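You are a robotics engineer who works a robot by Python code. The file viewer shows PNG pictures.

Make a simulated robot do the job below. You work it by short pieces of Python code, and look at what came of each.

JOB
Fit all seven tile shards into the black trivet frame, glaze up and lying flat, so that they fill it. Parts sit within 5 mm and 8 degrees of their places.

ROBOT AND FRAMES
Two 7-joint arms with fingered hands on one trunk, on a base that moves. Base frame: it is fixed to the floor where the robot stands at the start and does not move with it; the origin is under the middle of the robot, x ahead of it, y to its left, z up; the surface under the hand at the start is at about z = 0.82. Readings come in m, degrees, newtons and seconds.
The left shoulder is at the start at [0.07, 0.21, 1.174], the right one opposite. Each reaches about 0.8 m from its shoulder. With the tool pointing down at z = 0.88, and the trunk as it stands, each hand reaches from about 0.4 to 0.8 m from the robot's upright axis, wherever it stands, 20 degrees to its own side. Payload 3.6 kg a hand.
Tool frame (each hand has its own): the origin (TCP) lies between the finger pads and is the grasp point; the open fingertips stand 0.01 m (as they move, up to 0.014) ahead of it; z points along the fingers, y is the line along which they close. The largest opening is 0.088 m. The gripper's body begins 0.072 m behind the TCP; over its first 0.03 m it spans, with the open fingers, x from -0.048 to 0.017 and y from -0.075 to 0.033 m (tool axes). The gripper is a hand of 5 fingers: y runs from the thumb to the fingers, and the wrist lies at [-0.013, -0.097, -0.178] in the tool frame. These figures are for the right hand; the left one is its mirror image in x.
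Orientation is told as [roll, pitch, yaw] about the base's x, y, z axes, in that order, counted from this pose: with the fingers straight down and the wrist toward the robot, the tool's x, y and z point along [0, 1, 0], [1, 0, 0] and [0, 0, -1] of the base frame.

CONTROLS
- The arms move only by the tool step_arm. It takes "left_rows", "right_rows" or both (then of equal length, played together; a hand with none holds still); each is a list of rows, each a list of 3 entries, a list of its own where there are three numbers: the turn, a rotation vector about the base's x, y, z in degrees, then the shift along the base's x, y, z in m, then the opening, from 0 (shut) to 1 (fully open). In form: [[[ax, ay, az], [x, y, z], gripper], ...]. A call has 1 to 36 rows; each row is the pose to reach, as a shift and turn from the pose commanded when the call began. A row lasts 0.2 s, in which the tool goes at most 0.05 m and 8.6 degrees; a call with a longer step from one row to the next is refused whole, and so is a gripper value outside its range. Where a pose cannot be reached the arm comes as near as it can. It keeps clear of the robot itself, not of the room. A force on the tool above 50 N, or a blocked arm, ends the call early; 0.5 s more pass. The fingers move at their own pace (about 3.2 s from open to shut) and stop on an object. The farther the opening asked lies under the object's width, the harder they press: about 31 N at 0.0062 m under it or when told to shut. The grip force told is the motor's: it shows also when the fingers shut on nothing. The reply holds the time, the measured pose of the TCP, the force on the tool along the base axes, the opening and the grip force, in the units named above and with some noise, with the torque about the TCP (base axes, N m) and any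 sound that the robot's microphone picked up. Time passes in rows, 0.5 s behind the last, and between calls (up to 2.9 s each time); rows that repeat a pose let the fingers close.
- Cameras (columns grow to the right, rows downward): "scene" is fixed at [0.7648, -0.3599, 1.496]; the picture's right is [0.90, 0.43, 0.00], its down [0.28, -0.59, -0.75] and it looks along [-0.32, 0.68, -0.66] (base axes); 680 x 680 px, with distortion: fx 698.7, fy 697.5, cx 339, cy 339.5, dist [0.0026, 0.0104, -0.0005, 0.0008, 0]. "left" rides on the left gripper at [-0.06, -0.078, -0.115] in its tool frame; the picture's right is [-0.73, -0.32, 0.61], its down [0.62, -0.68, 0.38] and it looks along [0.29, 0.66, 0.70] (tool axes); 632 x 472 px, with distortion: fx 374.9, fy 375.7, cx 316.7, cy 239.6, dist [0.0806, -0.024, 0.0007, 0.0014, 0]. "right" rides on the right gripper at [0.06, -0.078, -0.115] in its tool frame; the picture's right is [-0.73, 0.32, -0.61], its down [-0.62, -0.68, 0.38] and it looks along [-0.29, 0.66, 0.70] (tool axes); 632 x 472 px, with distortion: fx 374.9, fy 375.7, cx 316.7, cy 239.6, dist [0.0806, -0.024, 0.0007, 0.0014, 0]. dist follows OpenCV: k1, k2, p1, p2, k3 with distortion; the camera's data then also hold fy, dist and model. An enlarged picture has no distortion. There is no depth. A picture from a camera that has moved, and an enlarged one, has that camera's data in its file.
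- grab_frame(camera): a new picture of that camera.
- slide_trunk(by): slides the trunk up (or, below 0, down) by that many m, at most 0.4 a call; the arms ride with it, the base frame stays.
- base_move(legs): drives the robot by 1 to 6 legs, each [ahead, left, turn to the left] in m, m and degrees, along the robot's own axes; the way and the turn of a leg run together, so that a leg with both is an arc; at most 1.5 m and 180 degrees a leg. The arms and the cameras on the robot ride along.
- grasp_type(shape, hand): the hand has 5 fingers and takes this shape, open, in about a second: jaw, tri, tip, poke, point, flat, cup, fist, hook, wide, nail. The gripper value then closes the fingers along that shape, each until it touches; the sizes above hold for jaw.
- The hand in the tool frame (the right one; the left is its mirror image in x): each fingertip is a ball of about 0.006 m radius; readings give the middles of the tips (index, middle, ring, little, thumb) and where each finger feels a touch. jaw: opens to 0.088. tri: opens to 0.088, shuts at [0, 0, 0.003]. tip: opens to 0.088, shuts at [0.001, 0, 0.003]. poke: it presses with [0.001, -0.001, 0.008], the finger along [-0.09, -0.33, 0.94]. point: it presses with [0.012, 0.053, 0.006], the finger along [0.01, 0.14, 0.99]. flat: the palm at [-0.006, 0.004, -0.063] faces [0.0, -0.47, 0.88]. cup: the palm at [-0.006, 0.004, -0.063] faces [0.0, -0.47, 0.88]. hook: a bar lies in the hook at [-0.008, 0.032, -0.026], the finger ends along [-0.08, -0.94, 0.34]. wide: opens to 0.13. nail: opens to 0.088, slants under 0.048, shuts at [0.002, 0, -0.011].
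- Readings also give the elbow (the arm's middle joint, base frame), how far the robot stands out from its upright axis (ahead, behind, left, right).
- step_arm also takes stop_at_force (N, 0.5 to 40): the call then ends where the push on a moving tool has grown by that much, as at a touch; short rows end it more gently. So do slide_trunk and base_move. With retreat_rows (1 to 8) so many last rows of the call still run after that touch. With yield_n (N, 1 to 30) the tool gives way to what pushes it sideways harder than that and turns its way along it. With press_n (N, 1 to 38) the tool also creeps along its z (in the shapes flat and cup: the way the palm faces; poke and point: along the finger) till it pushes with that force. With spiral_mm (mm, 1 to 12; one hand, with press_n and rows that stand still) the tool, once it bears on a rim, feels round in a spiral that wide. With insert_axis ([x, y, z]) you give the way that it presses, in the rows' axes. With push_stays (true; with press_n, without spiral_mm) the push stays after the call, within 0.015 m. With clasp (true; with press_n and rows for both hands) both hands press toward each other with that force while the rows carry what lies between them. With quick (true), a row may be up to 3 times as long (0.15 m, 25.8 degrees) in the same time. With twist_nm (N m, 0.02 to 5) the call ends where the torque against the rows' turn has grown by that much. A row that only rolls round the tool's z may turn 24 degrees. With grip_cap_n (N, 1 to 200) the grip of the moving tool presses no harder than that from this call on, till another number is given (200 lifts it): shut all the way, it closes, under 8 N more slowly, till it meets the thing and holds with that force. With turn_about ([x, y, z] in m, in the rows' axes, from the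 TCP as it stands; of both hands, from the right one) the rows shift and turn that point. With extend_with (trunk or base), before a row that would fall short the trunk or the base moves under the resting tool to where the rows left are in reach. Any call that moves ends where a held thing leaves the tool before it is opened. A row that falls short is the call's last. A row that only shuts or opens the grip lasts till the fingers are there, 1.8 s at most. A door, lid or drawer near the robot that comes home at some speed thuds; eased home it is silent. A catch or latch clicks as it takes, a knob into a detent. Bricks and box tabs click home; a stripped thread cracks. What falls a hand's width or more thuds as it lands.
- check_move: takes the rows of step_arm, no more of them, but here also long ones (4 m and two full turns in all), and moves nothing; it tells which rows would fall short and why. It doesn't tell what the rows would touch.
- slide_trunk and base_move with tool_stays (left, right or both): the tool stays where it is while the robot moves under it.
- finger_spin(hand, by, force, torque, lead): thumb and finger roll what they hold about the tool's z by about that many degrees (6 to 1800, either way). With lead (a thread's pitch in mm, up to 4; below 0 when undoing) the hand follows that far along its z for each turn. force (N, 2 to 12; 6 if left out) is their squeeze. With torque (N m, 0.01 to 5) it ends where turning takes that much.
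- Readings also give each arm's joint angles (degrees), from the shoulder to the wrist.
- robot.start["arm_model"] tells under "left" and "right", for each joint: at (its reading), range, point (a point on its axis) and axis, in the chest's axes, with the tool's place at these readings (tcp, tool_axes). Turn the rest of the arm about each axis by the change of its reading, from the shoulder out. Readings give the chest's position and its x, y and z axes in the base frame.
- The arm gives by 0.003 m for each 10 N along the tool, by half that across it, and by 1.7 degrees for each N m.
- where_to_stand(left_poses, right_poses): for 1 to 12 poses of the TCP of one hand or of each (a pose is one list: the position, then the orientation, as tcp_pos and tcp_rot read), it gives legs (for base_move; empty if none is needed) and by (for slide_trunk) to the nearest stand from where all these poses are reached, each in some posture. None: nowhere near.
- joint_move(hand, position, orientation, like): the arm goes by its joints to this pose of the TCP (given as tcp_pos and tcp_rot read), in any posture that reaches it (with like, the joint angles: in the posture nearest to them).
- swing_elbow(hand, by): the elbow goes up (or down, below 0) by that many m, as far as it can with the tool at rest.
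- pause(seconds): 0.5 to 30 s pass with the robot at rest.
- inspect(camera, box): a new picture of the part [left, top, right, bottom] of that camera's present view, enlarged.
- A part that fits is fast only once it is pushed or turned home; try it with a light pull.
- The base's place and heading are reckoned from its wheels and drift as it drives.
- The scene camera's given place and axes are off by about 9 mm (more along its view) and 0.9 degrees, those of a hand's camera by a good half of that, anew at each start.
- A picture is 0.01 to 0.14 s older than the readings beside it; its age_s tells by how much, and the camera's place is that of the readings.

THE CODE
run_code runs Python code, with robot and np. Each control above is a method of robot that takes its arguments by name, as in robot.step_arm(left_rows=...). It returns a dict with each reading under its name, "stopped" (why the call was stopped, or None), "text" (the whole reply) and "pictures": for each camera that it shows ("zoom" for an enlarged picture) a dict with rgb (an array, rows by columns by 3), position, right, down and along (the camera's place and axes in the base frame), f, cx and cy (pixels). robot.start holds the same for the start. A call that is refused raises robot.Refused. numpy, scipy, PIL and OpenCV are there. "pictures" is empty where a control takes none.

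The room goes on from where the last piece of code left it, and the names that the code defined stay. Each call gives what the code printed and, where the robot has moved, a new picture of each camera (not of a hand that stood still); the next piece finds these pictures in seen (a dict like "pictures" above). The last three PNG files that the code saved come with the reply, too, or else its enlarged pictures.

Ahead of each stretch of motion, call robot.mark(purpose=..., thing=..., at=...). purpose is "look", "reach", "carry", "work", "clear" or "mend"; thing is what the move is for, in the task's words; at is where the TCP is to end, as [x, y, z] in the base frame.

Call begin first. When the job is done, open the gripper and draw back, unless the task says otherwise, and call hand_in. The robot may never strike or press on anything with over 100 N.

Request:
begin()

```text
The code runs in /workdir/runs/start0.
time: 0.0
left_tcp_pos: [0.3077, 0.4238, 1.1495]
left_tcp_rot: [0.0, 0.1, 0.1]
left_contact_force: [-0.4, 0.0, 0.1]
left_wrist_torque: [-0.02, -0.02, 0.01]
left_grip_width: 0.0878
left_grip_force: 0.1
left_shape: jaw
left_fingertips: [[-0.0053, 0.0487, 0.0018], [0.0097, 0.0502, 0.0035], [0.0221, 0.0491, 0.0], [0.0364, 0.0482, -0.0161], [-0.0002, -0.0502, 0.0008]]
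left_joint angles: [64.1, 127.7, -42.3, 130.0, 111.6, -62.9, 12.5]
left_elbow: [-0.0756, 0.4679, 1.2659]
right_tcp_pos: [0.469, 0.0711, 1.0637]
right_tcp_rot: [-0.1, 0.1, 0.0]
right_contact_force: [-0.6, -0.1, -0.2]
right_wrist_torque: [0.0, 0.01, 0.02]
right_grip_width: 0.0877
right_grip_force: 0.1
right_shape: jaw
right_fingertips: [[0.0051, 0.0494, 0.0028], [-0.0088, 0.05, 0.0034], [-0.0235, 0.0499, 0.0003], [-0.0353, 0.0479, -0.0156], [0.0004, -0.0499, 0.001]]
right_joint angles: [114.8, 9.0, -101.5, 105.8, -105.5, 80.7, -80.7]
right_elbow: [0.3526, -0.2312, 1.2967]
trunk travel left (down, up): [-0.709, 0.231]
robot x, y, heading: [0.002, -0.0009, -0.0]
stands out: [0.533, 0.267, 0.537, 0.287]
chest position: [0.002, 0.001, 1.1737]
chest axes: [[1.0, 0.0, -0.0016], [0.0, 1.0, -0.0016], [0.0016, 0.0016, 1.0]]
at 0 s; pictures: scene, right, left
```

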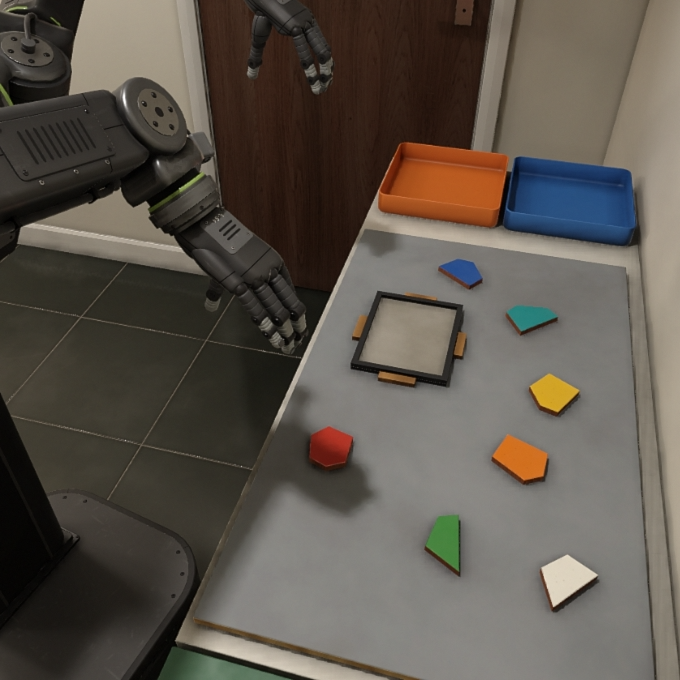

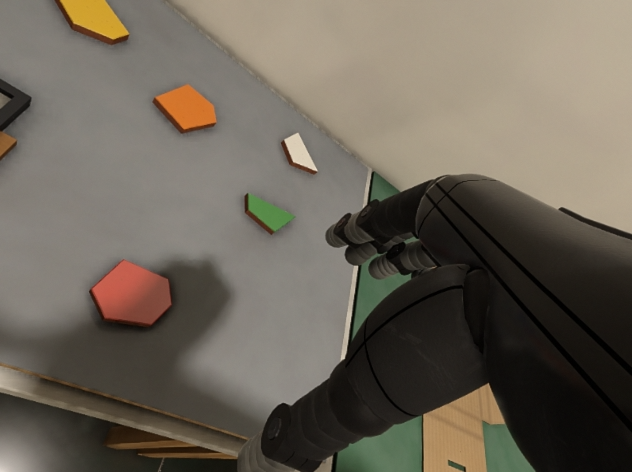

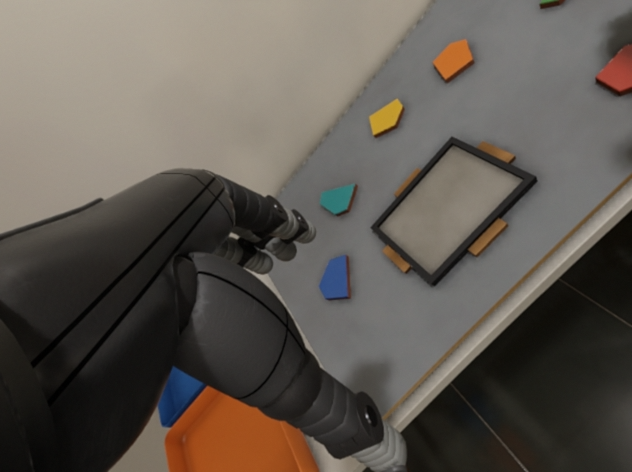

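```python
import cv2, json, pickle
from PIL import Image
print(robot.start.keys())
for k,v in robot.start['pictures'].items():
    print(k,{a:(b if a!='rgb' else b.shape) for a,b in v.items()})
print(robot.start['arm_model'])
boxes={'frame':[340,275,480,415],'blue':[430,243,490,303],'teal':[500,288,564,352],'yellow':[522,362,586,426],'orange':[486,425,556,495],'red':[298,415,364,481],'green':[408,507,482,581],'white':[532,545,606,619]}
Z={}
for k,b in boxes.items():
    r=robot.inspect(camera='scene',box=b)
    Z[k]=r['pictures']['zoom']
    print(k,{a:(b if a!='rgb' else b.shape) for a,b in Z[k].items()})
print(r['text'])
for k in Z: Image.fromarray(Z[k]['rgb']).save(f'z_{k}.png')
```

```text
dict_keys(['stopped', 'text', 'time', 'left_tcp_pos', 'left_tcp_rot', 'left_contact_force', 'left_wrist_torque', 'left_grip_width', 'left_grip_force', 'left_shape', 'left_fingertips', 'left_joint angles', 'left_elbow', 'right_tcp_pos', 'right_tcp_rot', 'right_contact_force', 'right_wrist_torque', 'right_grip_width', 'right_grip_force', 'right_shape', 'right_fingertips', 'right_joint angles', 'right_elbow', 'trunk travel left (down, up)', 'robot x, y, heading', 'stands out', 'chest position', 'chest axes', 'pictures', 'arm_model'])
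scene {'position': array([ 0.7648, -0.3599,  1.496 ]), 'right': array([0.9027, 0.4302, 0.    ]), 'down': array([ 0.2828, -0.5933, -0.7536]), 'along': array([-0.3242,  0.6803, -0.6573]), 'f': 698.7, 'cx': 339.0, 'cy': 339.5, 'fy': 697.5, 'dist': array([ 0.0026,  0.0104, -0.0005,  0.0008,  0.    ]), 'model': 'radial', 'age_s': 0.043, 'rgb': (680, 680, 3)}
right {'position': array([0.3915, 0.1309, 1.1784]), 'right': array([ 0.323 , -0.7255,  0.6077]), 'down': array([-0.6803, -0.6245, -0.3837]), 'along': array([ 0.6578, -0.2894, -0.6953]), 'f': 374.9, 'cx': 316.7, 'cy': 239.6, 'fy': 375.7, 'dist': array([ 0.0806, -0.024 ,  0.0007,  0.0014,  0.    ]), 'model': 'radial', 'age_s': 0.051, 'rgb': (472, 632, 3)}
left {'position': array([0.2305, 0.3626, 1.2633]), 'right': array([-0.3231, -0.7269, -0.6061]), 'down': array([-0.6812,  0.6232, -0.384 ]), 'along': array([ 0.6569,  0.2887, -0.6965]), 'f': 374.9, 'cx': 316.7, 'cy': 239.6, 'fy': 375.7, 'dist': array([ 0.0806, -0.024 ,  0.0007,  0.0014,  0.    ]), 'model': 'radial', 'age_s': 0.047, 'rgb': (472, 632, 3)}
{'left': {'at': [64.1, 127.67, -42.34, 129.96, 111.59, -62.9, 12.52], 'range': [[-66.0, 170.0], [-23.0, 147.0], [-147.0, 147.0], [2.0, 144.0], [-164.0, 164.0], [-81.0, 81.0], [-172.0, 172.0]], 'point': [[0.0681, 0.1405, 0.0005], [0.0681, 0.2084, 0.0006], [0.0175, 0.2812, 0.0252], [-0.0773, 0.463, 0.0952], [0.0156, 0.4704, 0.1243], [0.2073, 0.4321, 0.1562], [0.2405, 0.4322, 0.1123]], 'axis': [[0.0, -1.0, -0.0016], [0.4354, -0.0015, 0.9003], [0.5502, -0.7911, -0.2673], [0.2335, 0.4531, -0.8603], [-0.9679, 0.1931, -0.1609], [-0.1726, -0.976, -0.1331], [-0.6036, -0.002, 0.7973]], 'slides': [False, False, False, False, False, False, False], 'tcp': [0.3046, 0.42, -0.0215], 'tool_axes': [[-0.0002, 1.0, 0.0024], [1.0, 0.0002, 0.0022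], [0.0022, 0.0024, -1.0]]}, 'right': {'at': [114.77, 9.05, -101.47, 105.78, -105.49, 80.67, -80.75], 'range': [[-66.0, 170.0], [-23.0, 147.0], [-147.0, 147.0], [2.0, 144.0], [-164.0, 164.0], [-81.0, 81.0], [-172.0, 172.0]], 'point': [[0.0681, -0.1443, 0.0], [0.0681, -0.2122, -0.0001], [0.1506, -0.2267, 0.0381], [0.3495, -0.2324, 0.1239], [0.3737, -0.1384, 0.1139], [0.368, 0.0546, 0.0698], [0.4012, 0.0547, 0.0259]], 'axis': [[0.0, -1.0, -0.0016], [0.4204, 0.0015, -0.9073], [0.8961, -0.1579, 0.4149], [-0.3836, 0.1949, 0.9027], [-0.0287, 0.9745, -0.2226], [-0.7871, -0.1593, -0.5959], [0.6034, 0.002, -0.7975]], 'slides': [False, False, False, False, False, False, False], 'tcp': [0.4652, 0.0676, -0.1078], 'tool_axes': [[0.0, 1.0, 0.0024], [1.0, 0.0, 0.002], [0.002, 0.0024, -1.0]]}}
frame {'position': array([ 0.7648, -0.3599,  1.496 ]), 'right': array([0.9027, 0.4302, 0.    ]), 'down': array([ 0.2828, -0.5933, -0.7536]), 'along': array([-0.3242,  0.6803, -0.6573]), 'f': 3387.7, 'cx': -4.0, 'cy': 313.0, 'age_s': 0.043, 'rgb': (680, 680, 3)}
blue {'position': array([ 0.7648, -0.3599,  1.496 ]), 'right': array([0.9027, 0.4302, 0.    ]), 'down': array([ 0.2828, -0.5933, -0.7536]), 'along': array([-0.3242,  0.6803, -0.6573]), 'f': 7904.6, 'cx': -1027.9, 'cy': 1092.9, 'age_s': 0.043, 'rgb': (680, 680, 3)}
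teal {'position': array([ 0.7648, -0.3599,  1.496 ]), 'right': array([0.9027, 0.4302, 0.    ]), 'down': array([ 0.2828, -0.5933, -0.7536]), 'along': array([-0.3242,  0.6803, -0.6573]), 'f': 7414.3, 'cx': -1706.1, 'cy': 546.5, 'age_s': 0.043, 'rgb': (680, 680, 3)}
yellow {'position': array([ 0.7648, -0.3599,  1.496 ]), 'right': array([0.9027, 0.4302, 0.    ]), 'down': array([ 0.2828, -0.5933, -0.7536]), 'along': array([-0.3242,  0.6803, -0.6573]), 'f': 7414.3, 'cx': -1939.0, 'cy': -239.4, 'age_s': 0.043, 'rgb': (680, 680, 3)}
orange {'position': array([ 0.7648, -0.3599,  1.496 ]), 'right': array([0.9027, 0.4302, 0.    ]), 'down': array([ 0.2828, -0.5933, -0.7536]), 'along': array([-0.3242,  0.6803, -0.6573]), 'f': 6779.3, 'cx': -1424.2, 'cy': -831.2, 'age_s': 0.043, 'rgb': (680, 680, 3)}
red {'position': array([ 0.7648, -0.3599,  1.496 ]), 'right': array([0.9027, 0.4302, 0.    ]), 'down': array([ 0.2828, -0.5933, -0.7536]), 'along': array([-0.3242,  0.6803, -0.6573]), 'f': 7178.1, 'cx': 422.4, 'cy': -776.7, 'age_s': 0.043, 'rgb': (680, 680, 3)}
green {'position': array([ 0.7648, -0.3599,  1.496 ]), 'right': array([0.9027, 0.4302, 0.    ]), 'down': array([ 0.2828, -0.5933, -0.7536]), 'along': array([-0.3242,  0.6803, -0.6573]), 'f': 6408.4, 'cx': -631.7, 'cy': -1538.7, 'age_s': 0.043, 'rgb': (680, 680, 3)}
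white {'position': array([ 0.7648, -0.3599,  1.496 ]), 'right': array([0.9027, 0.4302, 0.    ]), 'down': array([ 0.2828, -0.5933, -0.7536]), 'along': array([-0.3242,  0.6803, -0.6573]), 'f': 6408.4, 'cx': -1765.5, 'cy': -1886.1, 'age_s': 0.043, 'rgb': (680, 680, 3)}
9.17 times; it has an f, cx and cy of its own
at 0 s; pictures: z_red.png, z_green.png, z_white.png
```

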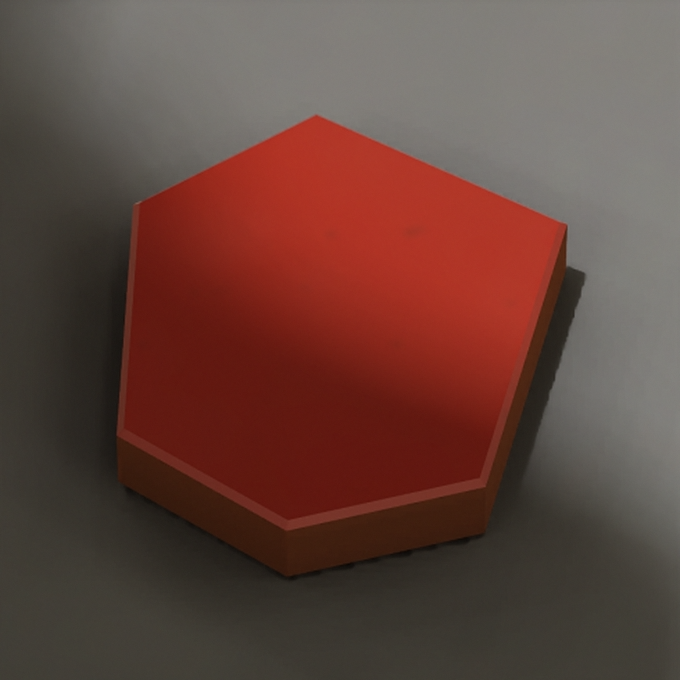

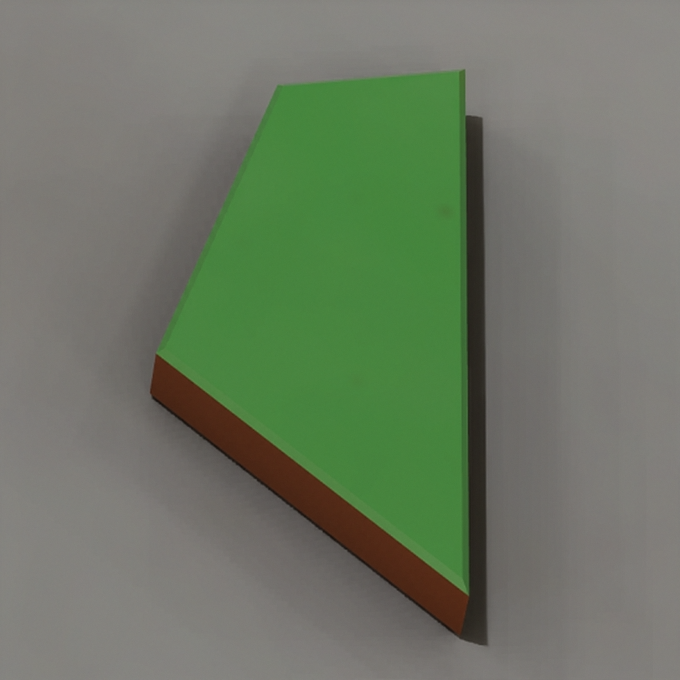

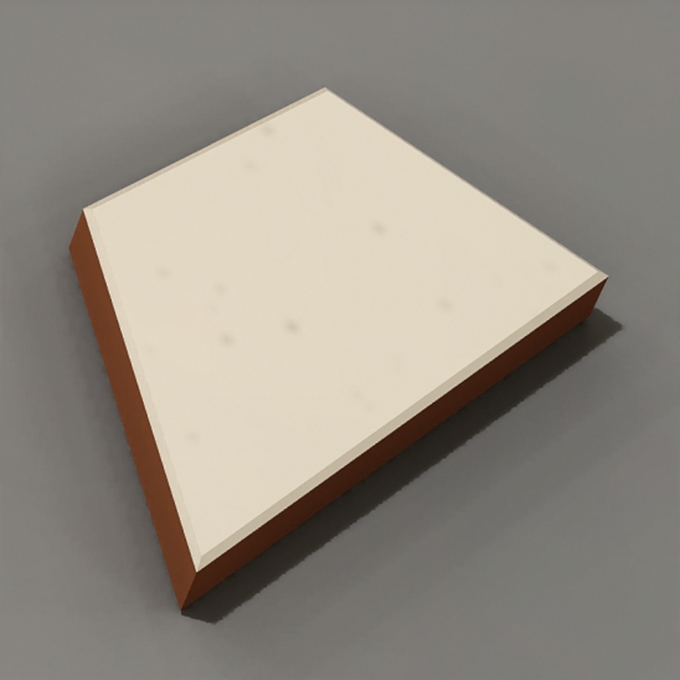

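View /workdir/runs/start0/z_frame.png

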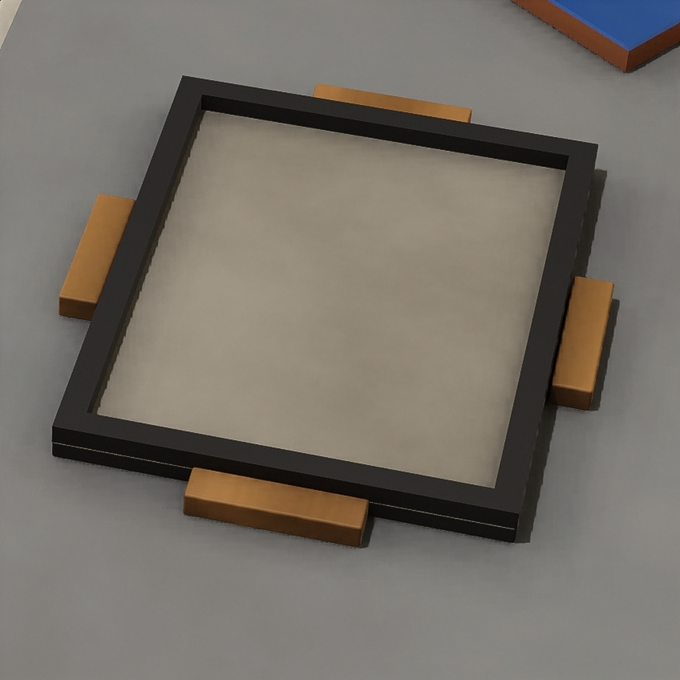

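View /workdir/runs/start0/z_blue.png

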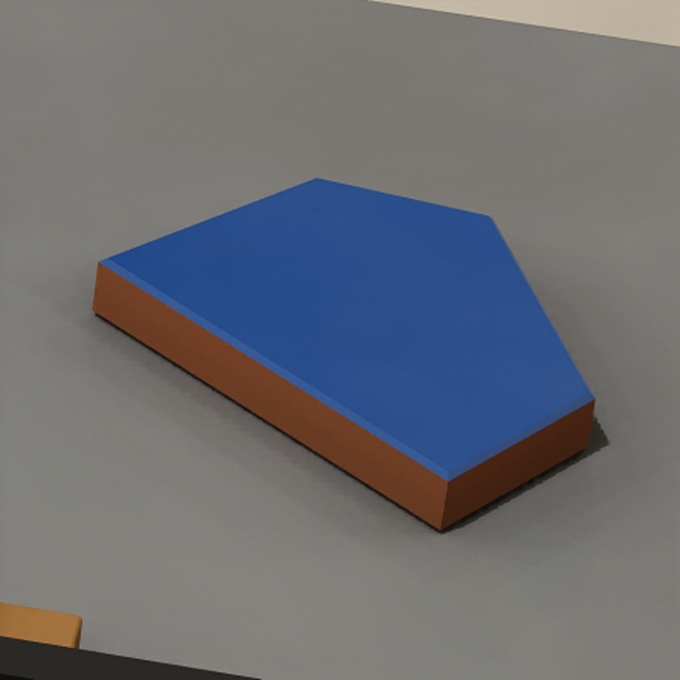

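View /workdir/runs/start0/z_teal.png

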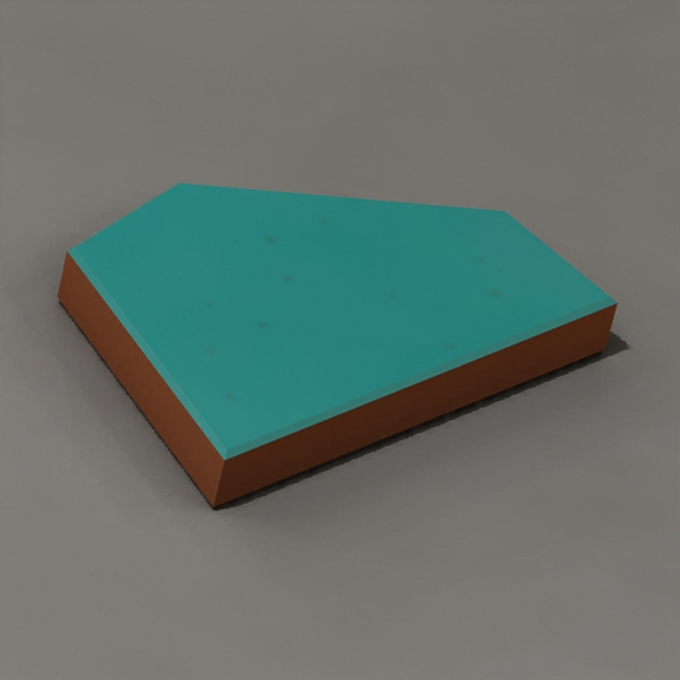

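View /workdir/runs/start0/z_yellow.png

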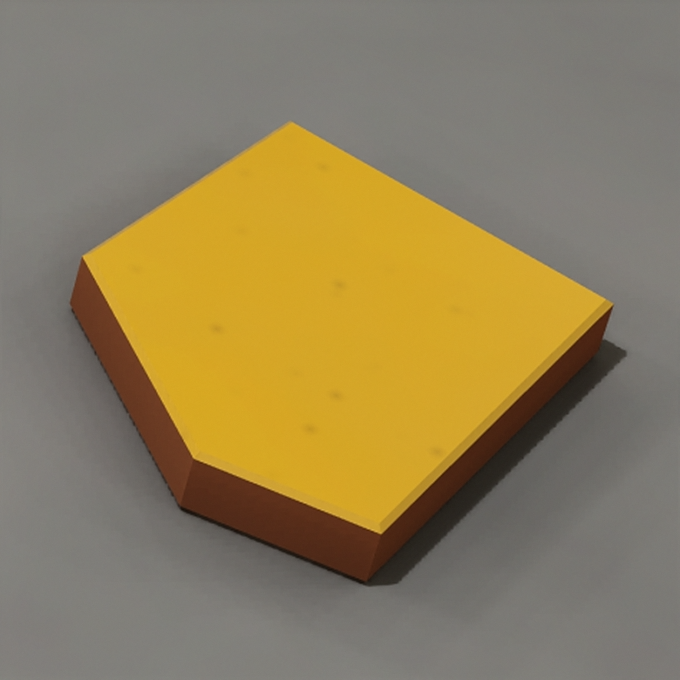

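View /workdir/runs/start0/z_orange.png

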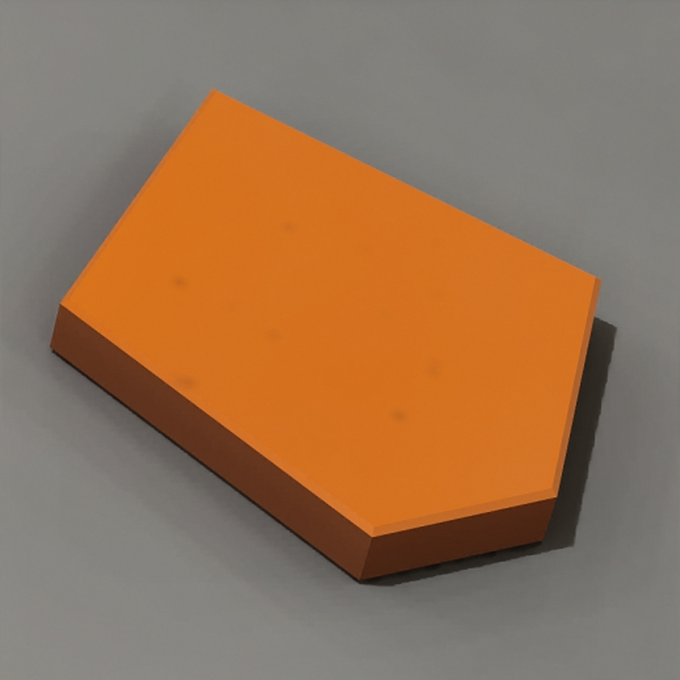

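```python
def ray(c,uv):
    uv=np.atleast_2d(np.array(uv,float))
    fy=c.get('fy',c['f'])
    if 'dist' in c:
        K=np.array([[c['f'],0,c['cx']],[0,fy,c['cy']],[0,0,1]])
        n=cv2.undistortPoints(uv.reshape(-1,1,2),K,np.array(c['dist'])).reshape(-1,2)
    else:
        n=np.c_[(uv[:,0]-c['cx'])/c['f'],(uv[:,1]-c['cy'])/fy]
    R=np.array([c['right'],c['down'],c['along']]).T
    return (R@np.c_[n,np.ones(len(n))].T).T
def bp(c,uv,z):
    d=ray(c,uv); p=np.array(c['position'])
    return p+d*((z-p[2])/d[:,2])[:,None]
def proj(c,P):
    P=np.atleast_2d(P)
    R=np.array([c['right'],c['down'],c['along']])
    q=(P-np.array(c['position']))@R.T
    x=q[:,0]/q[:,2]; y=q[:,1]/q[:,2]
    if 'dist' in c:
        k1,k2,p1,p2,k3=c['dist']; r2=x*x+y*y
        s=1+k1*r2+k2*r2**2+k3*r2**3
        x,y=x*s+2*p1*x*y+p2*(r2+2*x*x), y*s+p1*(r2+2*y*y)+2*p2*x*y
    return np.c_[c['f']*x+c['cx'],c.get('fy',c['f'])*y+c['cy']]
px={'red':[(316,115),(567,224),(486,487),(288,531),(117,435),(135,203)],
'green':[(278,85),(465,69),(469,596),(156,352)],
'white':[(325,87),(608,276),(197,572),(83,209)],
'blue':[(317,178),(492,216),(595,400),(449,481),(99,262)],
'teal':[(180,183),(506,211),(617,303),(225,460),(68,251)],
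'yellow':[(291,121),(613,305),(381,534),(193,458),(82,257)],
'orange':[(214,89),(601,279),(556,497),(373,537),(61,303)]}
fr_in=[(202,95),(568,156),(494,488),(87,412)]
fr_out=[(183,76),(598,144),(518,514),(53,427)]
def info(P):
    n=len(P); e=np.roll(P,-1,0)-P
    L=np.linalg.norm(e[:,:2],axis=1)*1000
    a=np.degrees(np.arctan2(e[:,1],e[:,0]))
    ang=180-np.abs((a-np.roll(a,1)+180)%360-180)
    A=0.5*np.sum(P[:,0]*np.roll(P[:,1],-1)-P[:,1]*np.roll(P[:,0],-1))
    return L.round(1),ang.round(1),a.round(1),round(A*1e6)
np.set_printoptions(precision=4,suppress=True,linewidth=160)
W={}
tot=0
for k,v in px.items():
    W[k]=bp(Z[k],v,0.828); print(k,W[k].mean(0),*info(W[k])); tot+=info(W[k])[3]
print(tot)
for v in (fr_in,fr_out):
    P=bp(Z['frame'],v,0.83); print(P,*info(P))
S0=robot.start['pictures']
for cam in ('left','right'):
    for k in W: print(cam,k,proj(S0[cam],W[k]).round(0).tolist())
```

```text
red [0.5111 0.1434 0.828 ] [35.6 41.9 24.1 25.  36.2 26.3] [117.  105.8 119.7 129.3 123.3 124.8] [  -4.4  -78.6 -138.8  170.5  113.8   58.6] -2535
green [0.6824 0.0841 0.828 ] [23.4 72.  45.8 41.6] [122.   77.3  53.  107.7] [ 31.2 -71.5 161.5  89.2] -1730
white [0.8109 0.093  0.828 ] [35.9 65.8 44.3 35.5] [110.9  75.6  60.9 112.6] [ -17.2 -121.6  119.3   51.9] -1870
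blue [0.5462 0.577  0.828 ] [26.4 46.5 30.5 69.  40.8] [126.3 121.8 119.3  89.9  82.6] [   3.7  -54.5 -115.2  154.7   57.4] -2889
teal [0.6718 0.5083 0.828 ] [46.3 23.8 71.5 48.2 24.8] [132.4 125.9  91.1  77.4 113.3] [  17.4  -36.7 -125.7  131.7   65. ] -2839
yellow [0.7383 0.3546 0.828 ] [47.1 55.1 23.9 35.7 40.8] [ 96.9  90.9 102.2 132.8 117.2] [ -19.9 -109.   173.2  126.    63.2] -2719
orange [0.7326 0.2266 0.828 ] [53.4 36.6 24.4 48.4 43.8] [ 89.7 105.1 125.5 117.  102.7] [ -10.7  -85.6 -140.1  156.8   79.5] -2845
-17427
[[0.4503 0.4547 0.83  ]
 [0.567  0.4752 0.83  ]
 [0.5956 0.322  0.83  ]
 [0.4788 0.3014 0.83  ]] [118.5 155.9 118.6 155.9] [89.4 90.6 89.4 90.5] [  10.   -79.4 -170.   100.5] -18475
[[0.4408 0.4614 0.83  ]
 [0.5736 0.4852 0.83  ]
 [0.6051 0.315  0.83  ]
 [0.4726 0.2914 0.83  ]] [135.  173.1 134.6 173. ] [89.5 90.3 89.6 90.5] [  10.2  -79.5 -169.9  100.6] -23319
left red [[609.0, 118.0], [585.0, 102.0], [615.0, 71.0], [645.0, 66.0], [662.0, 78.0], [642.0, 108.0]]
left green [[552.0, 19.0], [533.0, 22.0], [569.0, -26.0], [584.0, -8.0]]
left white [[478.0, -1.0], [472.0, -12.0], [518.0, -39.0], [504.0, -13.0]]
left blue [[312.0, 316.0], [306.0, 303.0], [318.0, 276.0], [334.0, 271.0], [334.0, 315.0]]
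left teal [[325.0, 229.0], [310.0, 217.0], [313.0, 205.0], [346.0, 198.0], [337.0, 224.0]]
left yellow [[365.0, 149.0], [362.0, 129.0], [390.0, 112.0], [395.0, 120.0], [387.0, 139.0]]
left orange [[438.0, 95.0], [426.0, 76.0], [444.0, 58.0], [460.0, 54.0], [466.0, 75.0]]
right red [[45.0, 287.0], [83.0, 257.0], [133.0, 278.0], [135.0, 304.0], [111.0, 326.0], [58.0, 318.0]]
right green [[225.0, 207.0], [225.0, 190.0], [277.0, 215.0], [253.0, 231.0]]
right white [[266.0, 137.0], [281.0, 130.0], [302.0, 170.0], [275.0, 160.0]]
right blue [[383.0, 273.0], [47.0, 94.0], [-261.0, -90.0], [-291.0, -84.0], [214.0, 195.0]]
right teal [[-216.0, -128.0], [-176.0, -150.0], [-138.0, -140.0], [-122.0, -77.0], [-207.0, -105.0]]
right yellow [[19.0, -22.0], [68.0, -18.0], [102.0, 27.0], [83.0, 32.0], [40.0, 15.0]]
right orange [[126.0, 91.0], [163.0, 79.0], [191.0, 101.0], [193.0, 118.0], [157.0, 124.0]]
at 0 s; pictures: none, as the robot has not moved
```

```python
ZH={}
def zoom(cam,box,name=None):
    z=robot.inspect(camera=cam,box=[int(round(b)) for b in box])['pictures']['zoom']
    if name: Image.fromarray(z['rgb']).save(name+'.png')
    return z
ZH['r_red']=zoom('right',[80,243,184,347],'r_red')
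ZH['r_orange']=zoom('right',[140,63,230,153],'r_orange')
ZH['r_gw']=zoom('right',[222,122,342,242],'r_gw')
ZH['l_frame']=zoom('left',[365,120,545,300],'l_frame')
ZH['l_bt']=zoom('left',[275,175,405,305],'l_bt')
ZH['l_yo']=zoom('left',[360,25,480,145],'l_yo')
for k,v in ZH.items(): print(k,v['rgb'].shape,v['f'],v['cx'],v['cy'])
```

```text
r_red (472, 632, 3) 1731.1 1151.5 -15.1
r_orange (472, 632, 3) 2009.2 1009.9 927.7
r_gw (472, 632, 3) 1490.1 453.0 462.9
l_frame (472, 632, 3) 993.0 -41.4 313.3
l_bt (472, 632, 3) 1368.9 231.7 234.8
l_yo (472, 632, 3) 1517.4 -93.5 847.4
at 0 s; pictures: l_frame.png, l_bt.png, l_yo.png
```

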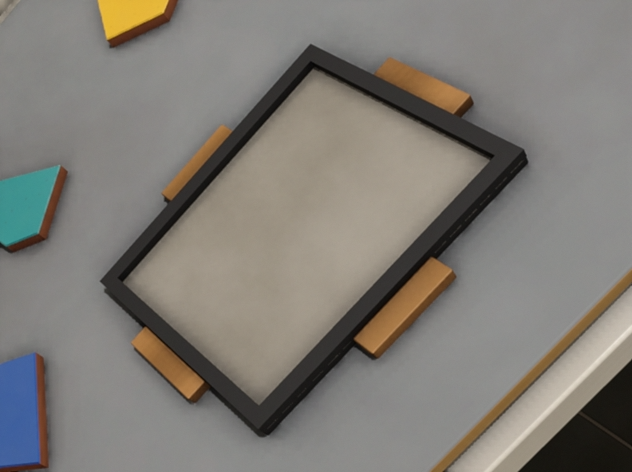

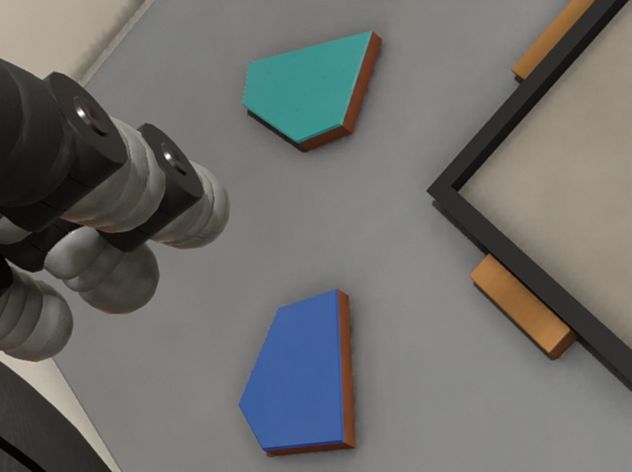

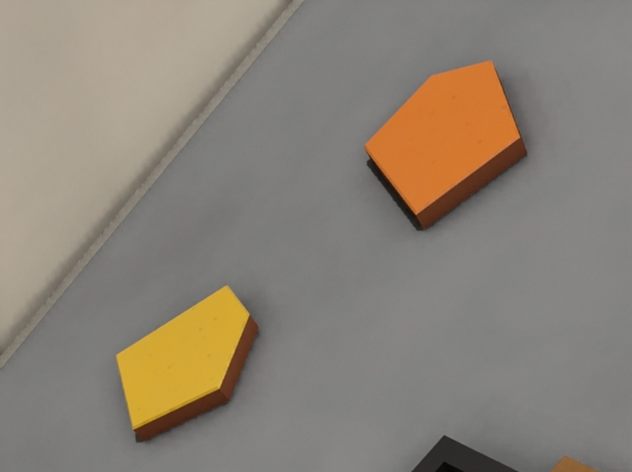

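View /workdir/runs/start0/r_red.png

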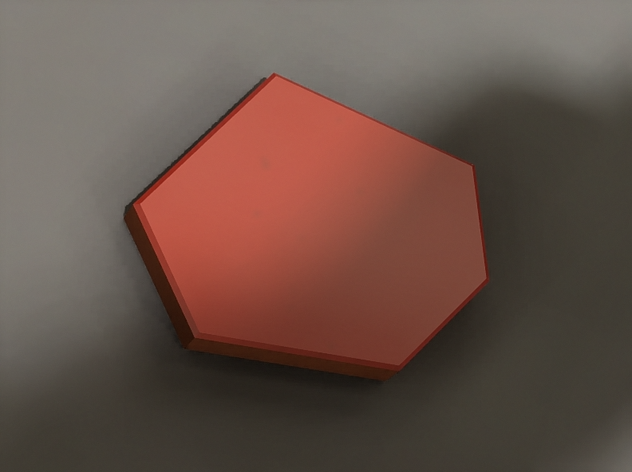

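View /workdir/runs/start0/r_orange.png

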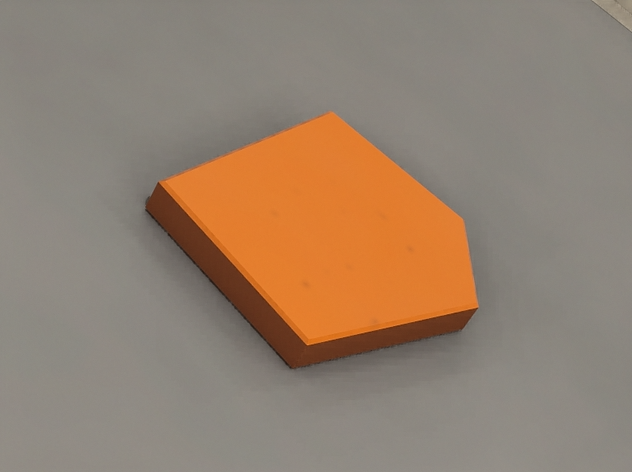

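View /workdir/runs/start0/r_gw.png

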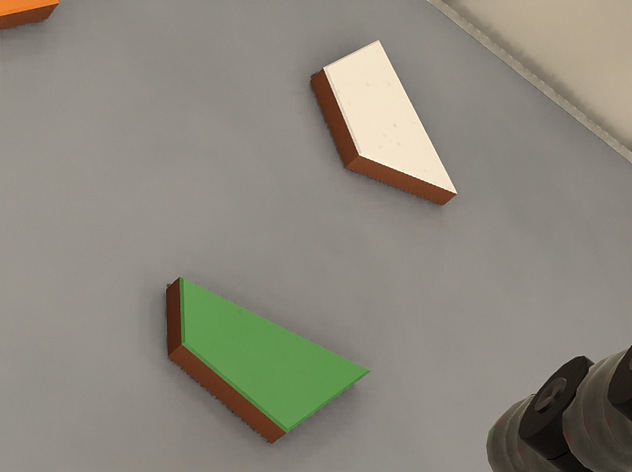

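```python
from scipy.optimize import least_squares
from scipy.spatial.transform import Rotation as Rot
obs=[] # (camname, camdict, obj, idx, uv)
for k,v in px.items():
    for i,uv in enumerate(v): obs.append(('scene',Z[k],k,i,uv))
for i,uv in enumerate(fr_in): obs.append(('scene',Z['frame'],'fin',i,uv))
for i,uv in enumerate(fr_out): obs.append(('scene',Z['frame'],'fout',i,uv))
def add(cn,c,k,l):
    for i,uv in enumerate(l):
        if uv is not None: obs.append((cn,c,k,i,uv))
add('right',ZH['r_red'],'red',[(133,203),(274,73),(475,165),(489,280),(401,371),(196,338)])
add('right',ZH['r_gw'],'green',[(181,344),(180,277),(370,371),(287,432)])
add('right',ZH['r_gw'],'white',[(323,68),(379,40),(457,194),(359,155)])
add('right',ZH['r_orange'],'orange',[(160,181),(333,111),(464,219),(478,308),(307,345)])
add('left',ZH['l_bt'],'blue',[(264,450),(239,405),(279,308),(338,289),(343,442)])
add('left',ZH['l_bt'],'teal',[(299,143),(243,104),(248,63),(373,31),(342,125)])
add('left',ZH['l_yo'],'yellow',[(134,429),(116,355),(228,286),(250,315),(220,389)])
add('left',ZH['l_yo'],'orange',[(417,215),(365,148),(431,75),(491,60),(521,138)])
add('left',ZH['l_frame'],'fout',[(262,428),(100,281),(311,44),(525,150)])
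add('left',ZH['l_frame'],'fin',[(259,405),(117,280),(312,62),(497,156)])
def corr(c,e):
    # e: shift (cam axes, m) and rotvec (cam axes, rad)
    R=np.array([c['right'],c['down'],c['along']]).T
    U,_,Vt=np.linalg.svd(R); R=U@Vt
    R2=R@Rot.from_rotvec(e[3:6]).as_matrix()
    d={k:v for k,v in c.items()}
    d['position']=np.array(c['position'])+R@e[:3]
    d['right'],d['down'],d['along']=R2.T
    return d
names=list(px)+['fin','fout']
W['fin']=bp(Z['frame'],fr_in,0.83);W['fout']=bp(Z['frame'],fr_out,0.83)
off={};n=0
for k in names: off[k]=n;n+=len(W[k])
cams=['scene','right','left']
def unpack(x):
    E={c:x[6*i:6*i+6] for i,c in enumerate(cams)}
    zs,zf=x[18:20]; XY=x[20:].reshape(-1,2)
    return E,zs,zf,XY
def res(x):
    E,zs,zf,XY=unpack(x); r=[]
    cache={}
    for cn,c,k,i,uv in obs:
        if id(c) not in cache: cache[id(c)]=corr(c,E[cn])
        P=np.r_[XY[off[k]+i],zf if k in('fin','fout') else zs]
        r+=list((proj(cache[id(c)],P)[0]-uv)/1.5)
    for cn in cams:
        s=1 if cn=='scene' else 0.55
        r+=list(E[cn][:3]/(np.array([.005,.005,.008])*s))+list(E[cn][3:]/(np.radians(0.55)*s))
    return np.array(r)
x0=np.r_[np.zeros(18),0.81,0.81,np.concatenate([W[k][:,:2] for k in names]).ravel()]
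sol=least_squares(res,x0,x_scale=0.001)
E,zs,zf,XY=unpack(sol.x)
print(zs,zf,np.sqrt(np.mean(sol.fun**2)),np.abs(sol.fun).max())
cov=np.linalg.inv(sol.jac.T@sol.jac); print(np.sqrt(np.diag(cov))[:24])
for c in cams: print(c,E[c][:3]*1000,np.degrees(E[c][3:]))
B={}
for k in names:
    B[k]=np.c_[XY[off[k]:off[k]+len(W[k])],np.full(len(W[k]),zf if k[0]=='f' else zs)]
    print(k,B[k].mean(0),*info(B[k]))
```

```text
0.8423923310572985 0.8450404748028777 0.432875744807567 1.4426724832627522
[0.0032 0.0035 0.0064 0.0021 0.003  0.0024 0.0022 0.002  0.0026 0.003  0.0027 0.0029 0.0022 0.0024 0.0029 0.0035 0.0029 0.0025 0.0041 0.004  0.0026 0.0022
 0.0028 0.0022]
scene [-0.1097  2.3306 -3.9934] [-0.5006 -0.2193 -0.6681]
right [-3.2509 -0.3816 -1.2841] [-0.0689  0.2389 -0.4364]
left [ 0.1559 -2.4365 -3.1612] [ 0.2832 -0.109   0.3243]
red [0.5209 0.1194 0.8424] [34.5 40.5 23.5 24.1 34.9 25.9] [116.5 105.7 119.8 130.  122.7 125.2] [  -3.7  -78.  -138.2  171.8  114.5   59.7] -2384
green [0.6879 0.0648 0.8424] [22.8 69.8 44.5 40.5] [122.   77.4  53.3 107.3] [ 31.8 -70.8 162.5  89.8] -1637
white [0.8132 0.0755 0.8424] [35.  64.3 43.1 34.7] [111.3  75.1  61.1 112.5] [ -16.1 -121.   120.1   52.6] -1779
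blue [0.5512 0.5389 0.8424] [25.6 44.4 29.6 66.3 39.4] [127.2 121.5 118.9  90.5  82. ] [   5.   -53.5 -114.6  155.9   57.8] -2681
teal [0.6735 0.4755 0.8424] [45.2 22.7 69.7 46.4 23.9] [133.1 126.5  90.1  77.7 112.7] [  18.5  -35.  -125.   132.7   65.4] -2652
yellow [0.7397 0.3282 0.8424] [45.7 53.6 23.3 34.5 39.6] [ 97.8  90.1 102.8 132.5 116.8] [ -18.5 -108.5  174.4  126.9   63.7] -2560
orange [0.7354 0.2041 0.8424] [52.  35.3 24.  47.  42.5] [ 90.2 104.8 125.6 117.2 102.1] [  -9.8  -84.9 -139.3  157.9   80. ] -2687
fin [0.5306 0.3558 0.845 ] [114.4 150.7 114.9 150.1] [90.5 89.7 90.1 89.8] [  11.5  -78.8 -168.8  101. ] -17245
fout [0.5308 0.3555 0.845 ] [130.8 166.4 130.6 165.6] [90.4 89.5 90.1 90. ] [  11.5  -78.9 -168.8  101.1] -21692
at 0 s; pictures: none, as the robot has not moved
```

```python
def height(c,top,bot,z):
    P=bp(c,top,z)[0]
    f=lambda h:(proj(c,P-[0,0,h[0]])[0]-bot)
    s=least_squares(f,[0.005],x_scale=.001); return round(s.x[0]*1000,2),s.fun.round(1)
C={k:corr(Z[k],E['scene']) for k in Z}
print(height(C['red'],(288,531),(286,576),zs))
print(height(C['blue'],(449,481),(441,530),zs))
print(height(C['teal'],(225,460),(215,507),zs))
print(height(C['yellow'],(381,534),(367,580),zs))
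print(height(C['orange'],(373,537),(360,580),zs))
print(height(C['white'],(197,572),(181,610),zs))
print('frame out',height(C['frame'],(53,427),(53,456),zf),height(C['frame'],(53,427),(53,443),zf),height(C['frame'],(518,514),(515,542),zf))
print('frame in',height(C['frame'],(202,95),(202,111),zf),height(C['frame'],(568,156),(566,171),zf))
# layout
F=B['fin'][:,:2]; fc=F.mean(0)
ex=(F[1]-F[0]+F[2]-F[3]); ex/=np.linalg.norm(ex); ey=np.array([-ex[1],ex[0]])
ey2=(F[0]-F[3]+F[1]-F[2]); ey2/=np.linalg.norm(ey2)
fa=(np.arctan2(ex[1],ex[0])+np.arctan2(-ey2[0],ey2[1]))/2
def R2(a): return np.array([[np.cos(a),-np.sin(a)],[np.sin(a),np.cos(a)]])
Fl=(F-fc)@R2(fa); hw,hh=np.abs(Fl).mean(0); print(fc,np.degrees(fa),hw*2,hh*2)
def centroid(P):
    x,y=P[:,0],P[:,1];x2,y2=np.roll(x,-1),np.roll(y,-1);c=x*y2-x2*y
    return np.array([((x+x2)*c).sum(),((y+y2)*c).sum()])/(3*c.sum())
pieces=list(px)
cen={k:centroid(B[k]) for k in pieces}; shape={k:B[k][:,:2]-cen[k] for k in pieces}
walls={'green':[(1,'+x')],'teal':[(1,'+x'),(2,'-y')],'orange':[(4,'-y'),(0,'-x')],'white':[(1,'-x')],'blue':[(2,'-x'),(3,'+y')],'yellow':[(0,'+y'),(1,'+x')]}
pairs=[('green',2,'teal',0),('teal',3,'orange',3),('orange',1,'white',0),('white',2,'blue',1),('blue',4,'yellow',4),('yellow',2,'green',0),
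('red',1,'green',3),('red',2,'teal',4),('red',3,'orange',2),('red',4,'white',3),('red',5,'blue',0),('red',0,'yellow',3)]
rot0={'green':-8,'teal':-44,'orange':111,'white':-138,'blue':-144,'yellow':30,'red':-20}
def solve_layout(shape,hw,hh):
    def place(x):
        return {k:shape[k]@R2(x[3*i+2]).T+x[3*i:3*i+2] for i,k in enumerate(pieces)}
    def rs(x):
        P=place(x); g,gw=x[-2:]; r=[]
        for k,l in walls.items():
            for e,w in l:
                for v in (e,(e+1)%len(P[k])):
                    s=1 if w[0]=='+' else -1
                    r.append((hw-s*P[k][v,0] if w[1]=='x' else hh-s*P[k][v,1])-gw)
        for a,i,b,j in pairs:
            for (a,i,b,j) in ((a,i,b,j),(b,j,a,i)):
                p,q=P[a][i],P[a][(i+1)%len(P[a])]; d=(q-p)/np.linalg.norm(q-p); nn=np.array([-d[1],d[0]])
                for v in (j,(j+1)%len(P[b])): r.append(((P[b][v]-p)@nn-g)*.7)
        return np.array(r)*1000
    x0=np.r_[np.concatenate([[0,0,np.radians(rot0[k])-fa] for k in pieces]),0.001,0.001]
    s=least_squares(rs,x0,x_scale=0.001)
    print('gaps',s.x[-2:]*1000,'rms',np.sqrt(np.mean(s.fun**2)),np.abs(s.fun).max())
    return {k:s.x[3*i:3*i+3] for i,k in enumerate(pieces)}
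LAY=solve_layout(shape,hw,hh)
def draw(polys,name,c=fc,sc=4000,pts=()):
    im=np.full((800,800,3),230,np.uint8)
    T=lambda P:np.c_[400-(P[:,1]-c[1])*sc,400-(P[:,0]-c[0])*sc]
    col={'red':(220,50,40),'green':(70,150,60),'white':(255,255,245),'blue':(40,80,170),'teal':(40,150,150),'yellow':(230,180,40),'orange':(230,120,30)}
    for k,P in polys.items():
        Q=T(P)
        if k in col: cv2.fillPoly(im,[Q.round().astype(np.int32)],col[k])
        cv2.polylines(im,[Q.round().astype(np.int32)],True,(0,0,0),1)
        if k in col:
            for i in range(len(Q)):
                m=(Q[i]+Q[(i+1)%len(Q)])/2; m=m*.8+Q.mean(0)*.2
                cv2.putText(im,'e%d'%i,(int(m[0])-10,int(m[1])+5),0,.5,(0,0,0),1)
    for p in pts:
        q=T(np.atleast_2d(p))[0]; cv2.circle(im,(int(q[0]),int(q[1])),int(.006*sc),(0,0,0),1)
    Image.fromarray(im).save(name)
TG={k:(fc+R2(fa)@LAY[k][:2],LAY[k][2]+fa) for k in pieces}
for k in pieces: print(k,cen[k],TG[k][0],np.degrees(TG[k][1]).round(1))
draw({**{k:shape[k]@R2(TG[k][1]).T+TG[k][0] for k in pieces},'f':F,'fo':B['fout'][:,:2]},'lay.png')
```

```text
(np.float64(8.23), array([ 2.4, -0. ]))
(np.float64(8.44), array([0., 0.]))
(np.float64(8.4), array([-1.1, -0.3]))
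(np.float64(8.11), array([-0.5, -0.1]))
(np.float64(8.39), array([0.2, 0.1]))
(np.float64(8.35), array([-0.1, -0.1]))
frame out (np.float64(11.25), array([-0.7, -0. ])) (np.float64(6.18), array([-0.4, -0. ])) (np.float64(10.76), array([-1.3, -0.2]))
frame in (np.float64(6.33), array([-0.9, -0.1])) (np.float64(5.91), array([-0.3, -0. ]))
[0.5306 0.3558] 11.201592489843113 0.1146545386689595 0.1504098111402432
gaps [1.3332 0.5803] rms 0.05704538745429732 0.12835176875725
red [0.5215 0.1212] [0.5341 0.3589] -19.9
green [0.6896 0.0622] [0.5755 0.3515] -7.9
white [0.8142 0.0739] [0.489  0.3566] -137.9
blue [0.5499 0.5364] [0.4973 0.4036] -144.6
teal [0.6745 0.4719] [0.5619 0.307 ] -43.8
yellow [0.7414 0.3312] [0.5542 0.409 ] 29.6
orange [0.7329 0.2062] [0.5074 0.3046] 111.0
at 0 s; pictures: lay.png
```

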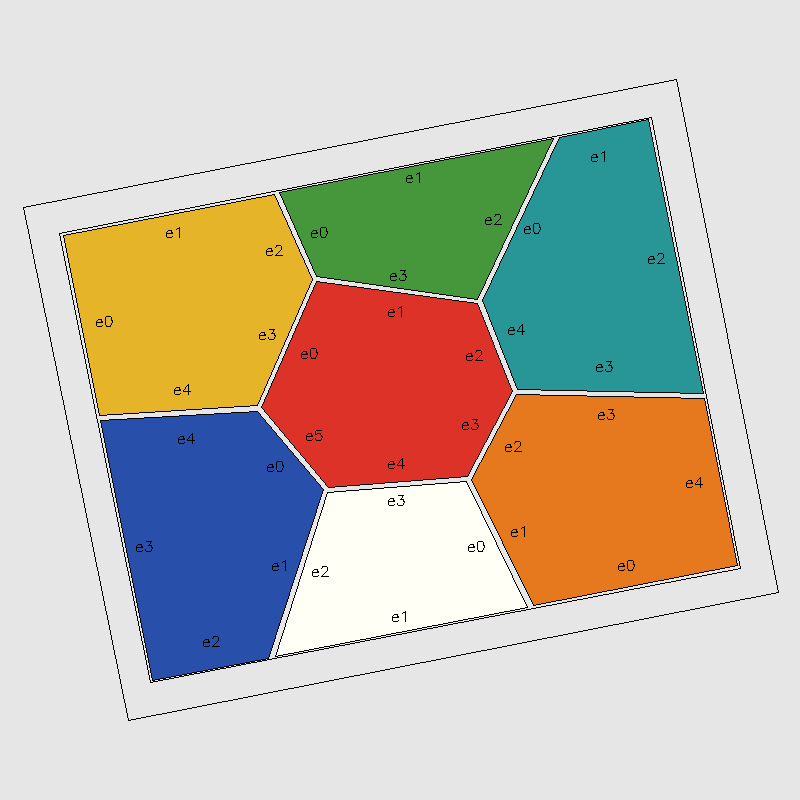

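```python
AM=robot.start['arm_model']
R0=np.array([[0,1,0],[1,0,0],[0,0,-1.]]).T
def Rtool(rpy): return Rot.from_euler('xyz',rpy,degrees=True).as_matrix()@R0
def rod(a,t):
    K=np.array([[0,-a[2],a[1]],[a[2],0,-a[0]],[-a[1],a[0],0]]); return np.eye(3)+np.sin(t)*K+(1-np.cos(t))*K@K
AMn={h:dict(at=np.array(m['at']),rng=np.array(m['range']),pt=np.array(m['point']),ax=np.array(m['axis'])/np.linalg.norm(m['axis'],axis=1)[:,None],tcp=np.array(m['tcp']),R=np.array(m['tool_axes']).T) for h,m in AM.items()}
def fk(h,q,full=False):
    m=AMn[h]; R=np.eye(3); t=np.zeros(3); A=[];Pp=[]
    for i in range(7):
        a=R@m['ax'][i]; p=R@m['pt'][i]+t; A.append(a);Pp.append(p)
        Ri=rod(a,np.radians(q[i]-m['at'][i])); R=Ri@R; t=Ri@(t-p)+p
    P=R@m['tcp']+t; Rt=R@m['R']
    return (P,Rt,np.array(A),np.array(Pp)) if full else (P,Rt)
def ik(h,P,Rt,q0,it=80,margin=3):
    m=AMn[h]; q=np.array(q0,float); lo=m['rng'][:,0]+margin; hi=m['rng'][:,1]-margin; q=np.clip(q,lo,hi)
    for _ in range(it):
        p,R,A,Pp=fk(h,q,True)
        e=np.r_[P-p,0.2*Rot.from_matrix(Rt@R.T).as_rotvec()]
        if np.linalg.norm(e)<3e-4: return q,True
        J=np.r_[np.cross(A,p-Pp).T,0.2*A.T]
        act=np.ones(7,bool)
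        for _2 in range(3):
            Ja=J*act; dq=Ja.T@np.linalg.solve(Ja@Ja.T+1e-4*np.eye(6),e)
            b=((q<=lo)&(dq<0))|((q>=hi)&(dq>0))
            if not b.any(): break
            act&=~b
        dq=np.degrees(dq); dq*=min(1,20/(np.abs(dq).max()+1e-9)); q=np.clip(q+dq,lo,hi)
    return q,False
rng=np.random.default_rng(0)
def yawrange(h,P,chest,step=10,heading=0):
    ok=[];q=AMn[h]['at']
    Rh=Rot.from_euler('z',heading,degrees=True).as_matrix()
    for y in range(-180,180,step):
        for t in range(4):
            q0=q if t==0 else rng.uniform(*AMn[h]['rng'].T)
            q1,s=ik(h,Rh.T@(np.array(P)-chest),Rh.T@Rtool([0,0,y]),q0,it=40)
            if s: q=q1;break
        ok.append(s)
    return ''.join('#' if o else '.' for o in ok)
import time
t=time.time()
ch=np.array(robot.start['chest position'])
print(' '*14+'-180     -90      0        90')
for h in('left','right'):
    for k in pieces+['frame']:
        P=np.r_[fc if k=='frame' else cen[k],0.845]
        print(f'{h:6}{k:8}'+yawrange(h,P,ch))
print(time.time()-t)
```

```text
-180     -90      0        90
left  red     ....########################........
left  green   .............##########.............
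left  white   ....................................
left  blue    ..............#################.....
left  teal    ..................#######...........
left  yellow  ....................................
left  orange  ................######..............
left  frame   ........#####################.###...
right red     ...............################.....
right green   ...................##...............
right white   ....................................
right blue    ....................................
right teal    ....................................
right yellow  ....................................
right orange  ....................................
right frame   ....................................
16.698293924331665
at 0 s; pictures: none, as the robot has not moved
```

```python
CS=corr(S0['scene'],E['scene'])
print('table edge',bp(CS,[(176,642),(290,390),(380,190)],0.826))
print('board',bp(CS,[(195,620),(363,229),(626,267),(655,675)],0.834))
print('trays',bp(CS,[(380,191),(500,209),(635,228),(402,143)],0.87))
for z in(0.15,0.2,0.25,0.3): print('base',z,bp(CS,[(195,575),(160,650),(100,497),(60,491),(180,537)],z).round(3).tolist())
zoom('scene',[0,400,280,680],'a'); zoom('right',[0,300,260,472],'b')
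for dx,dy,dz in((0.1,0.05,0),(0.15,0.05,0),(0.1,0.05,-0.08)):
    print(dx,dy,dz);print(' '*14+'-180     -90      0        90')
    for k in pieces+['frame']:
        P=np.r_[fc if k=='frame' else cen[k],0.845]
        print(f'left  {k:8}'+yawrange('left',P,ch+[dx,dy,dz]))
```

```text
table edge [[ 0.4912 -0.1517  0.826 ]
 [ 0.4243  0.1958  0.826 ]
 [ 0.3189  0.7376  0.826 ]]
board [[ 0.4982 -0.1281  0.834 ]
 [ 0.3518  0.5875  0.834 ]
 [ 0.7807  0.6754  0.834 ]
 [ 0.9106  0.0172  0.834 ]]
trays [[0.3497 0.6621 0.87  ]
 [0.5582 0.6983 0.87  ]
 [0.7751 0.7395 0.87  ]
 [0.3131 0.8546 0.87  ]]
base 0.15 [[0.164, 0.197, 0.15], [0.195, 0.036, 0.15], [-0.146, 0.263, 0.15], [-0.24, 0.235, 0.15], [0.082, 0.258, 0.15]]
base 0.2 [[0.187, 0.176, 0.2], [0.217, 0.021, 0.2], [-0.112, 0.24, 0.2], [-0.203, 0.213, 0.2], [0.108, 0.235, 0.2]]
base 0.25 [[0.209, 0.155, 0.25], [0.238, 0.006, 0.25], [-0.078, 0.217, 0.25], [-0.165, 0.191, 0.25], [0.133, 0.212, 0.25]]
base 0.3 [[0.232, 0.134, 0.3], [0.259, -0.009, 0.3], [-0.044, 0.193, 0.3], [-0.128, 0.168, 0.3], [0.158, 0.189, 0.3]]
0.1 0.05 0
              -180     -90      0        90
left  red     .########################.........##
left  green   .......###################..........
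left  white   ...............#####................
left  blue    .........###########################
left  teal    ...........###################.#....
left  yellow  ...........#################........
left  orange  .........##################.........
left  frame   .#######################...........#
0.15 0.05 0
              -180     -90      0        90
left  red     .######################..###########
left  green   .....#####################..........
left  white   ...........#############............
left  blue    ........#########################.##
left  teal    .........########################...
left  yellow  .........####################.#.....
left  orange  .......####################.........
left  frame   ######################..............
0.1 0.05 -0.08
              -180     -90      0        90
left  red     .###########################.......#
left  green   .......##################...........
left  white   ..............#######...............
left  blue    ..........#########################.
left  teal    ...........#####################....
left  yellow  ..........#################.#.......
left  orange  .........#################..........
left  frame   .....##################.###.........
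at 0 s; pictures: a.png, b.png
```

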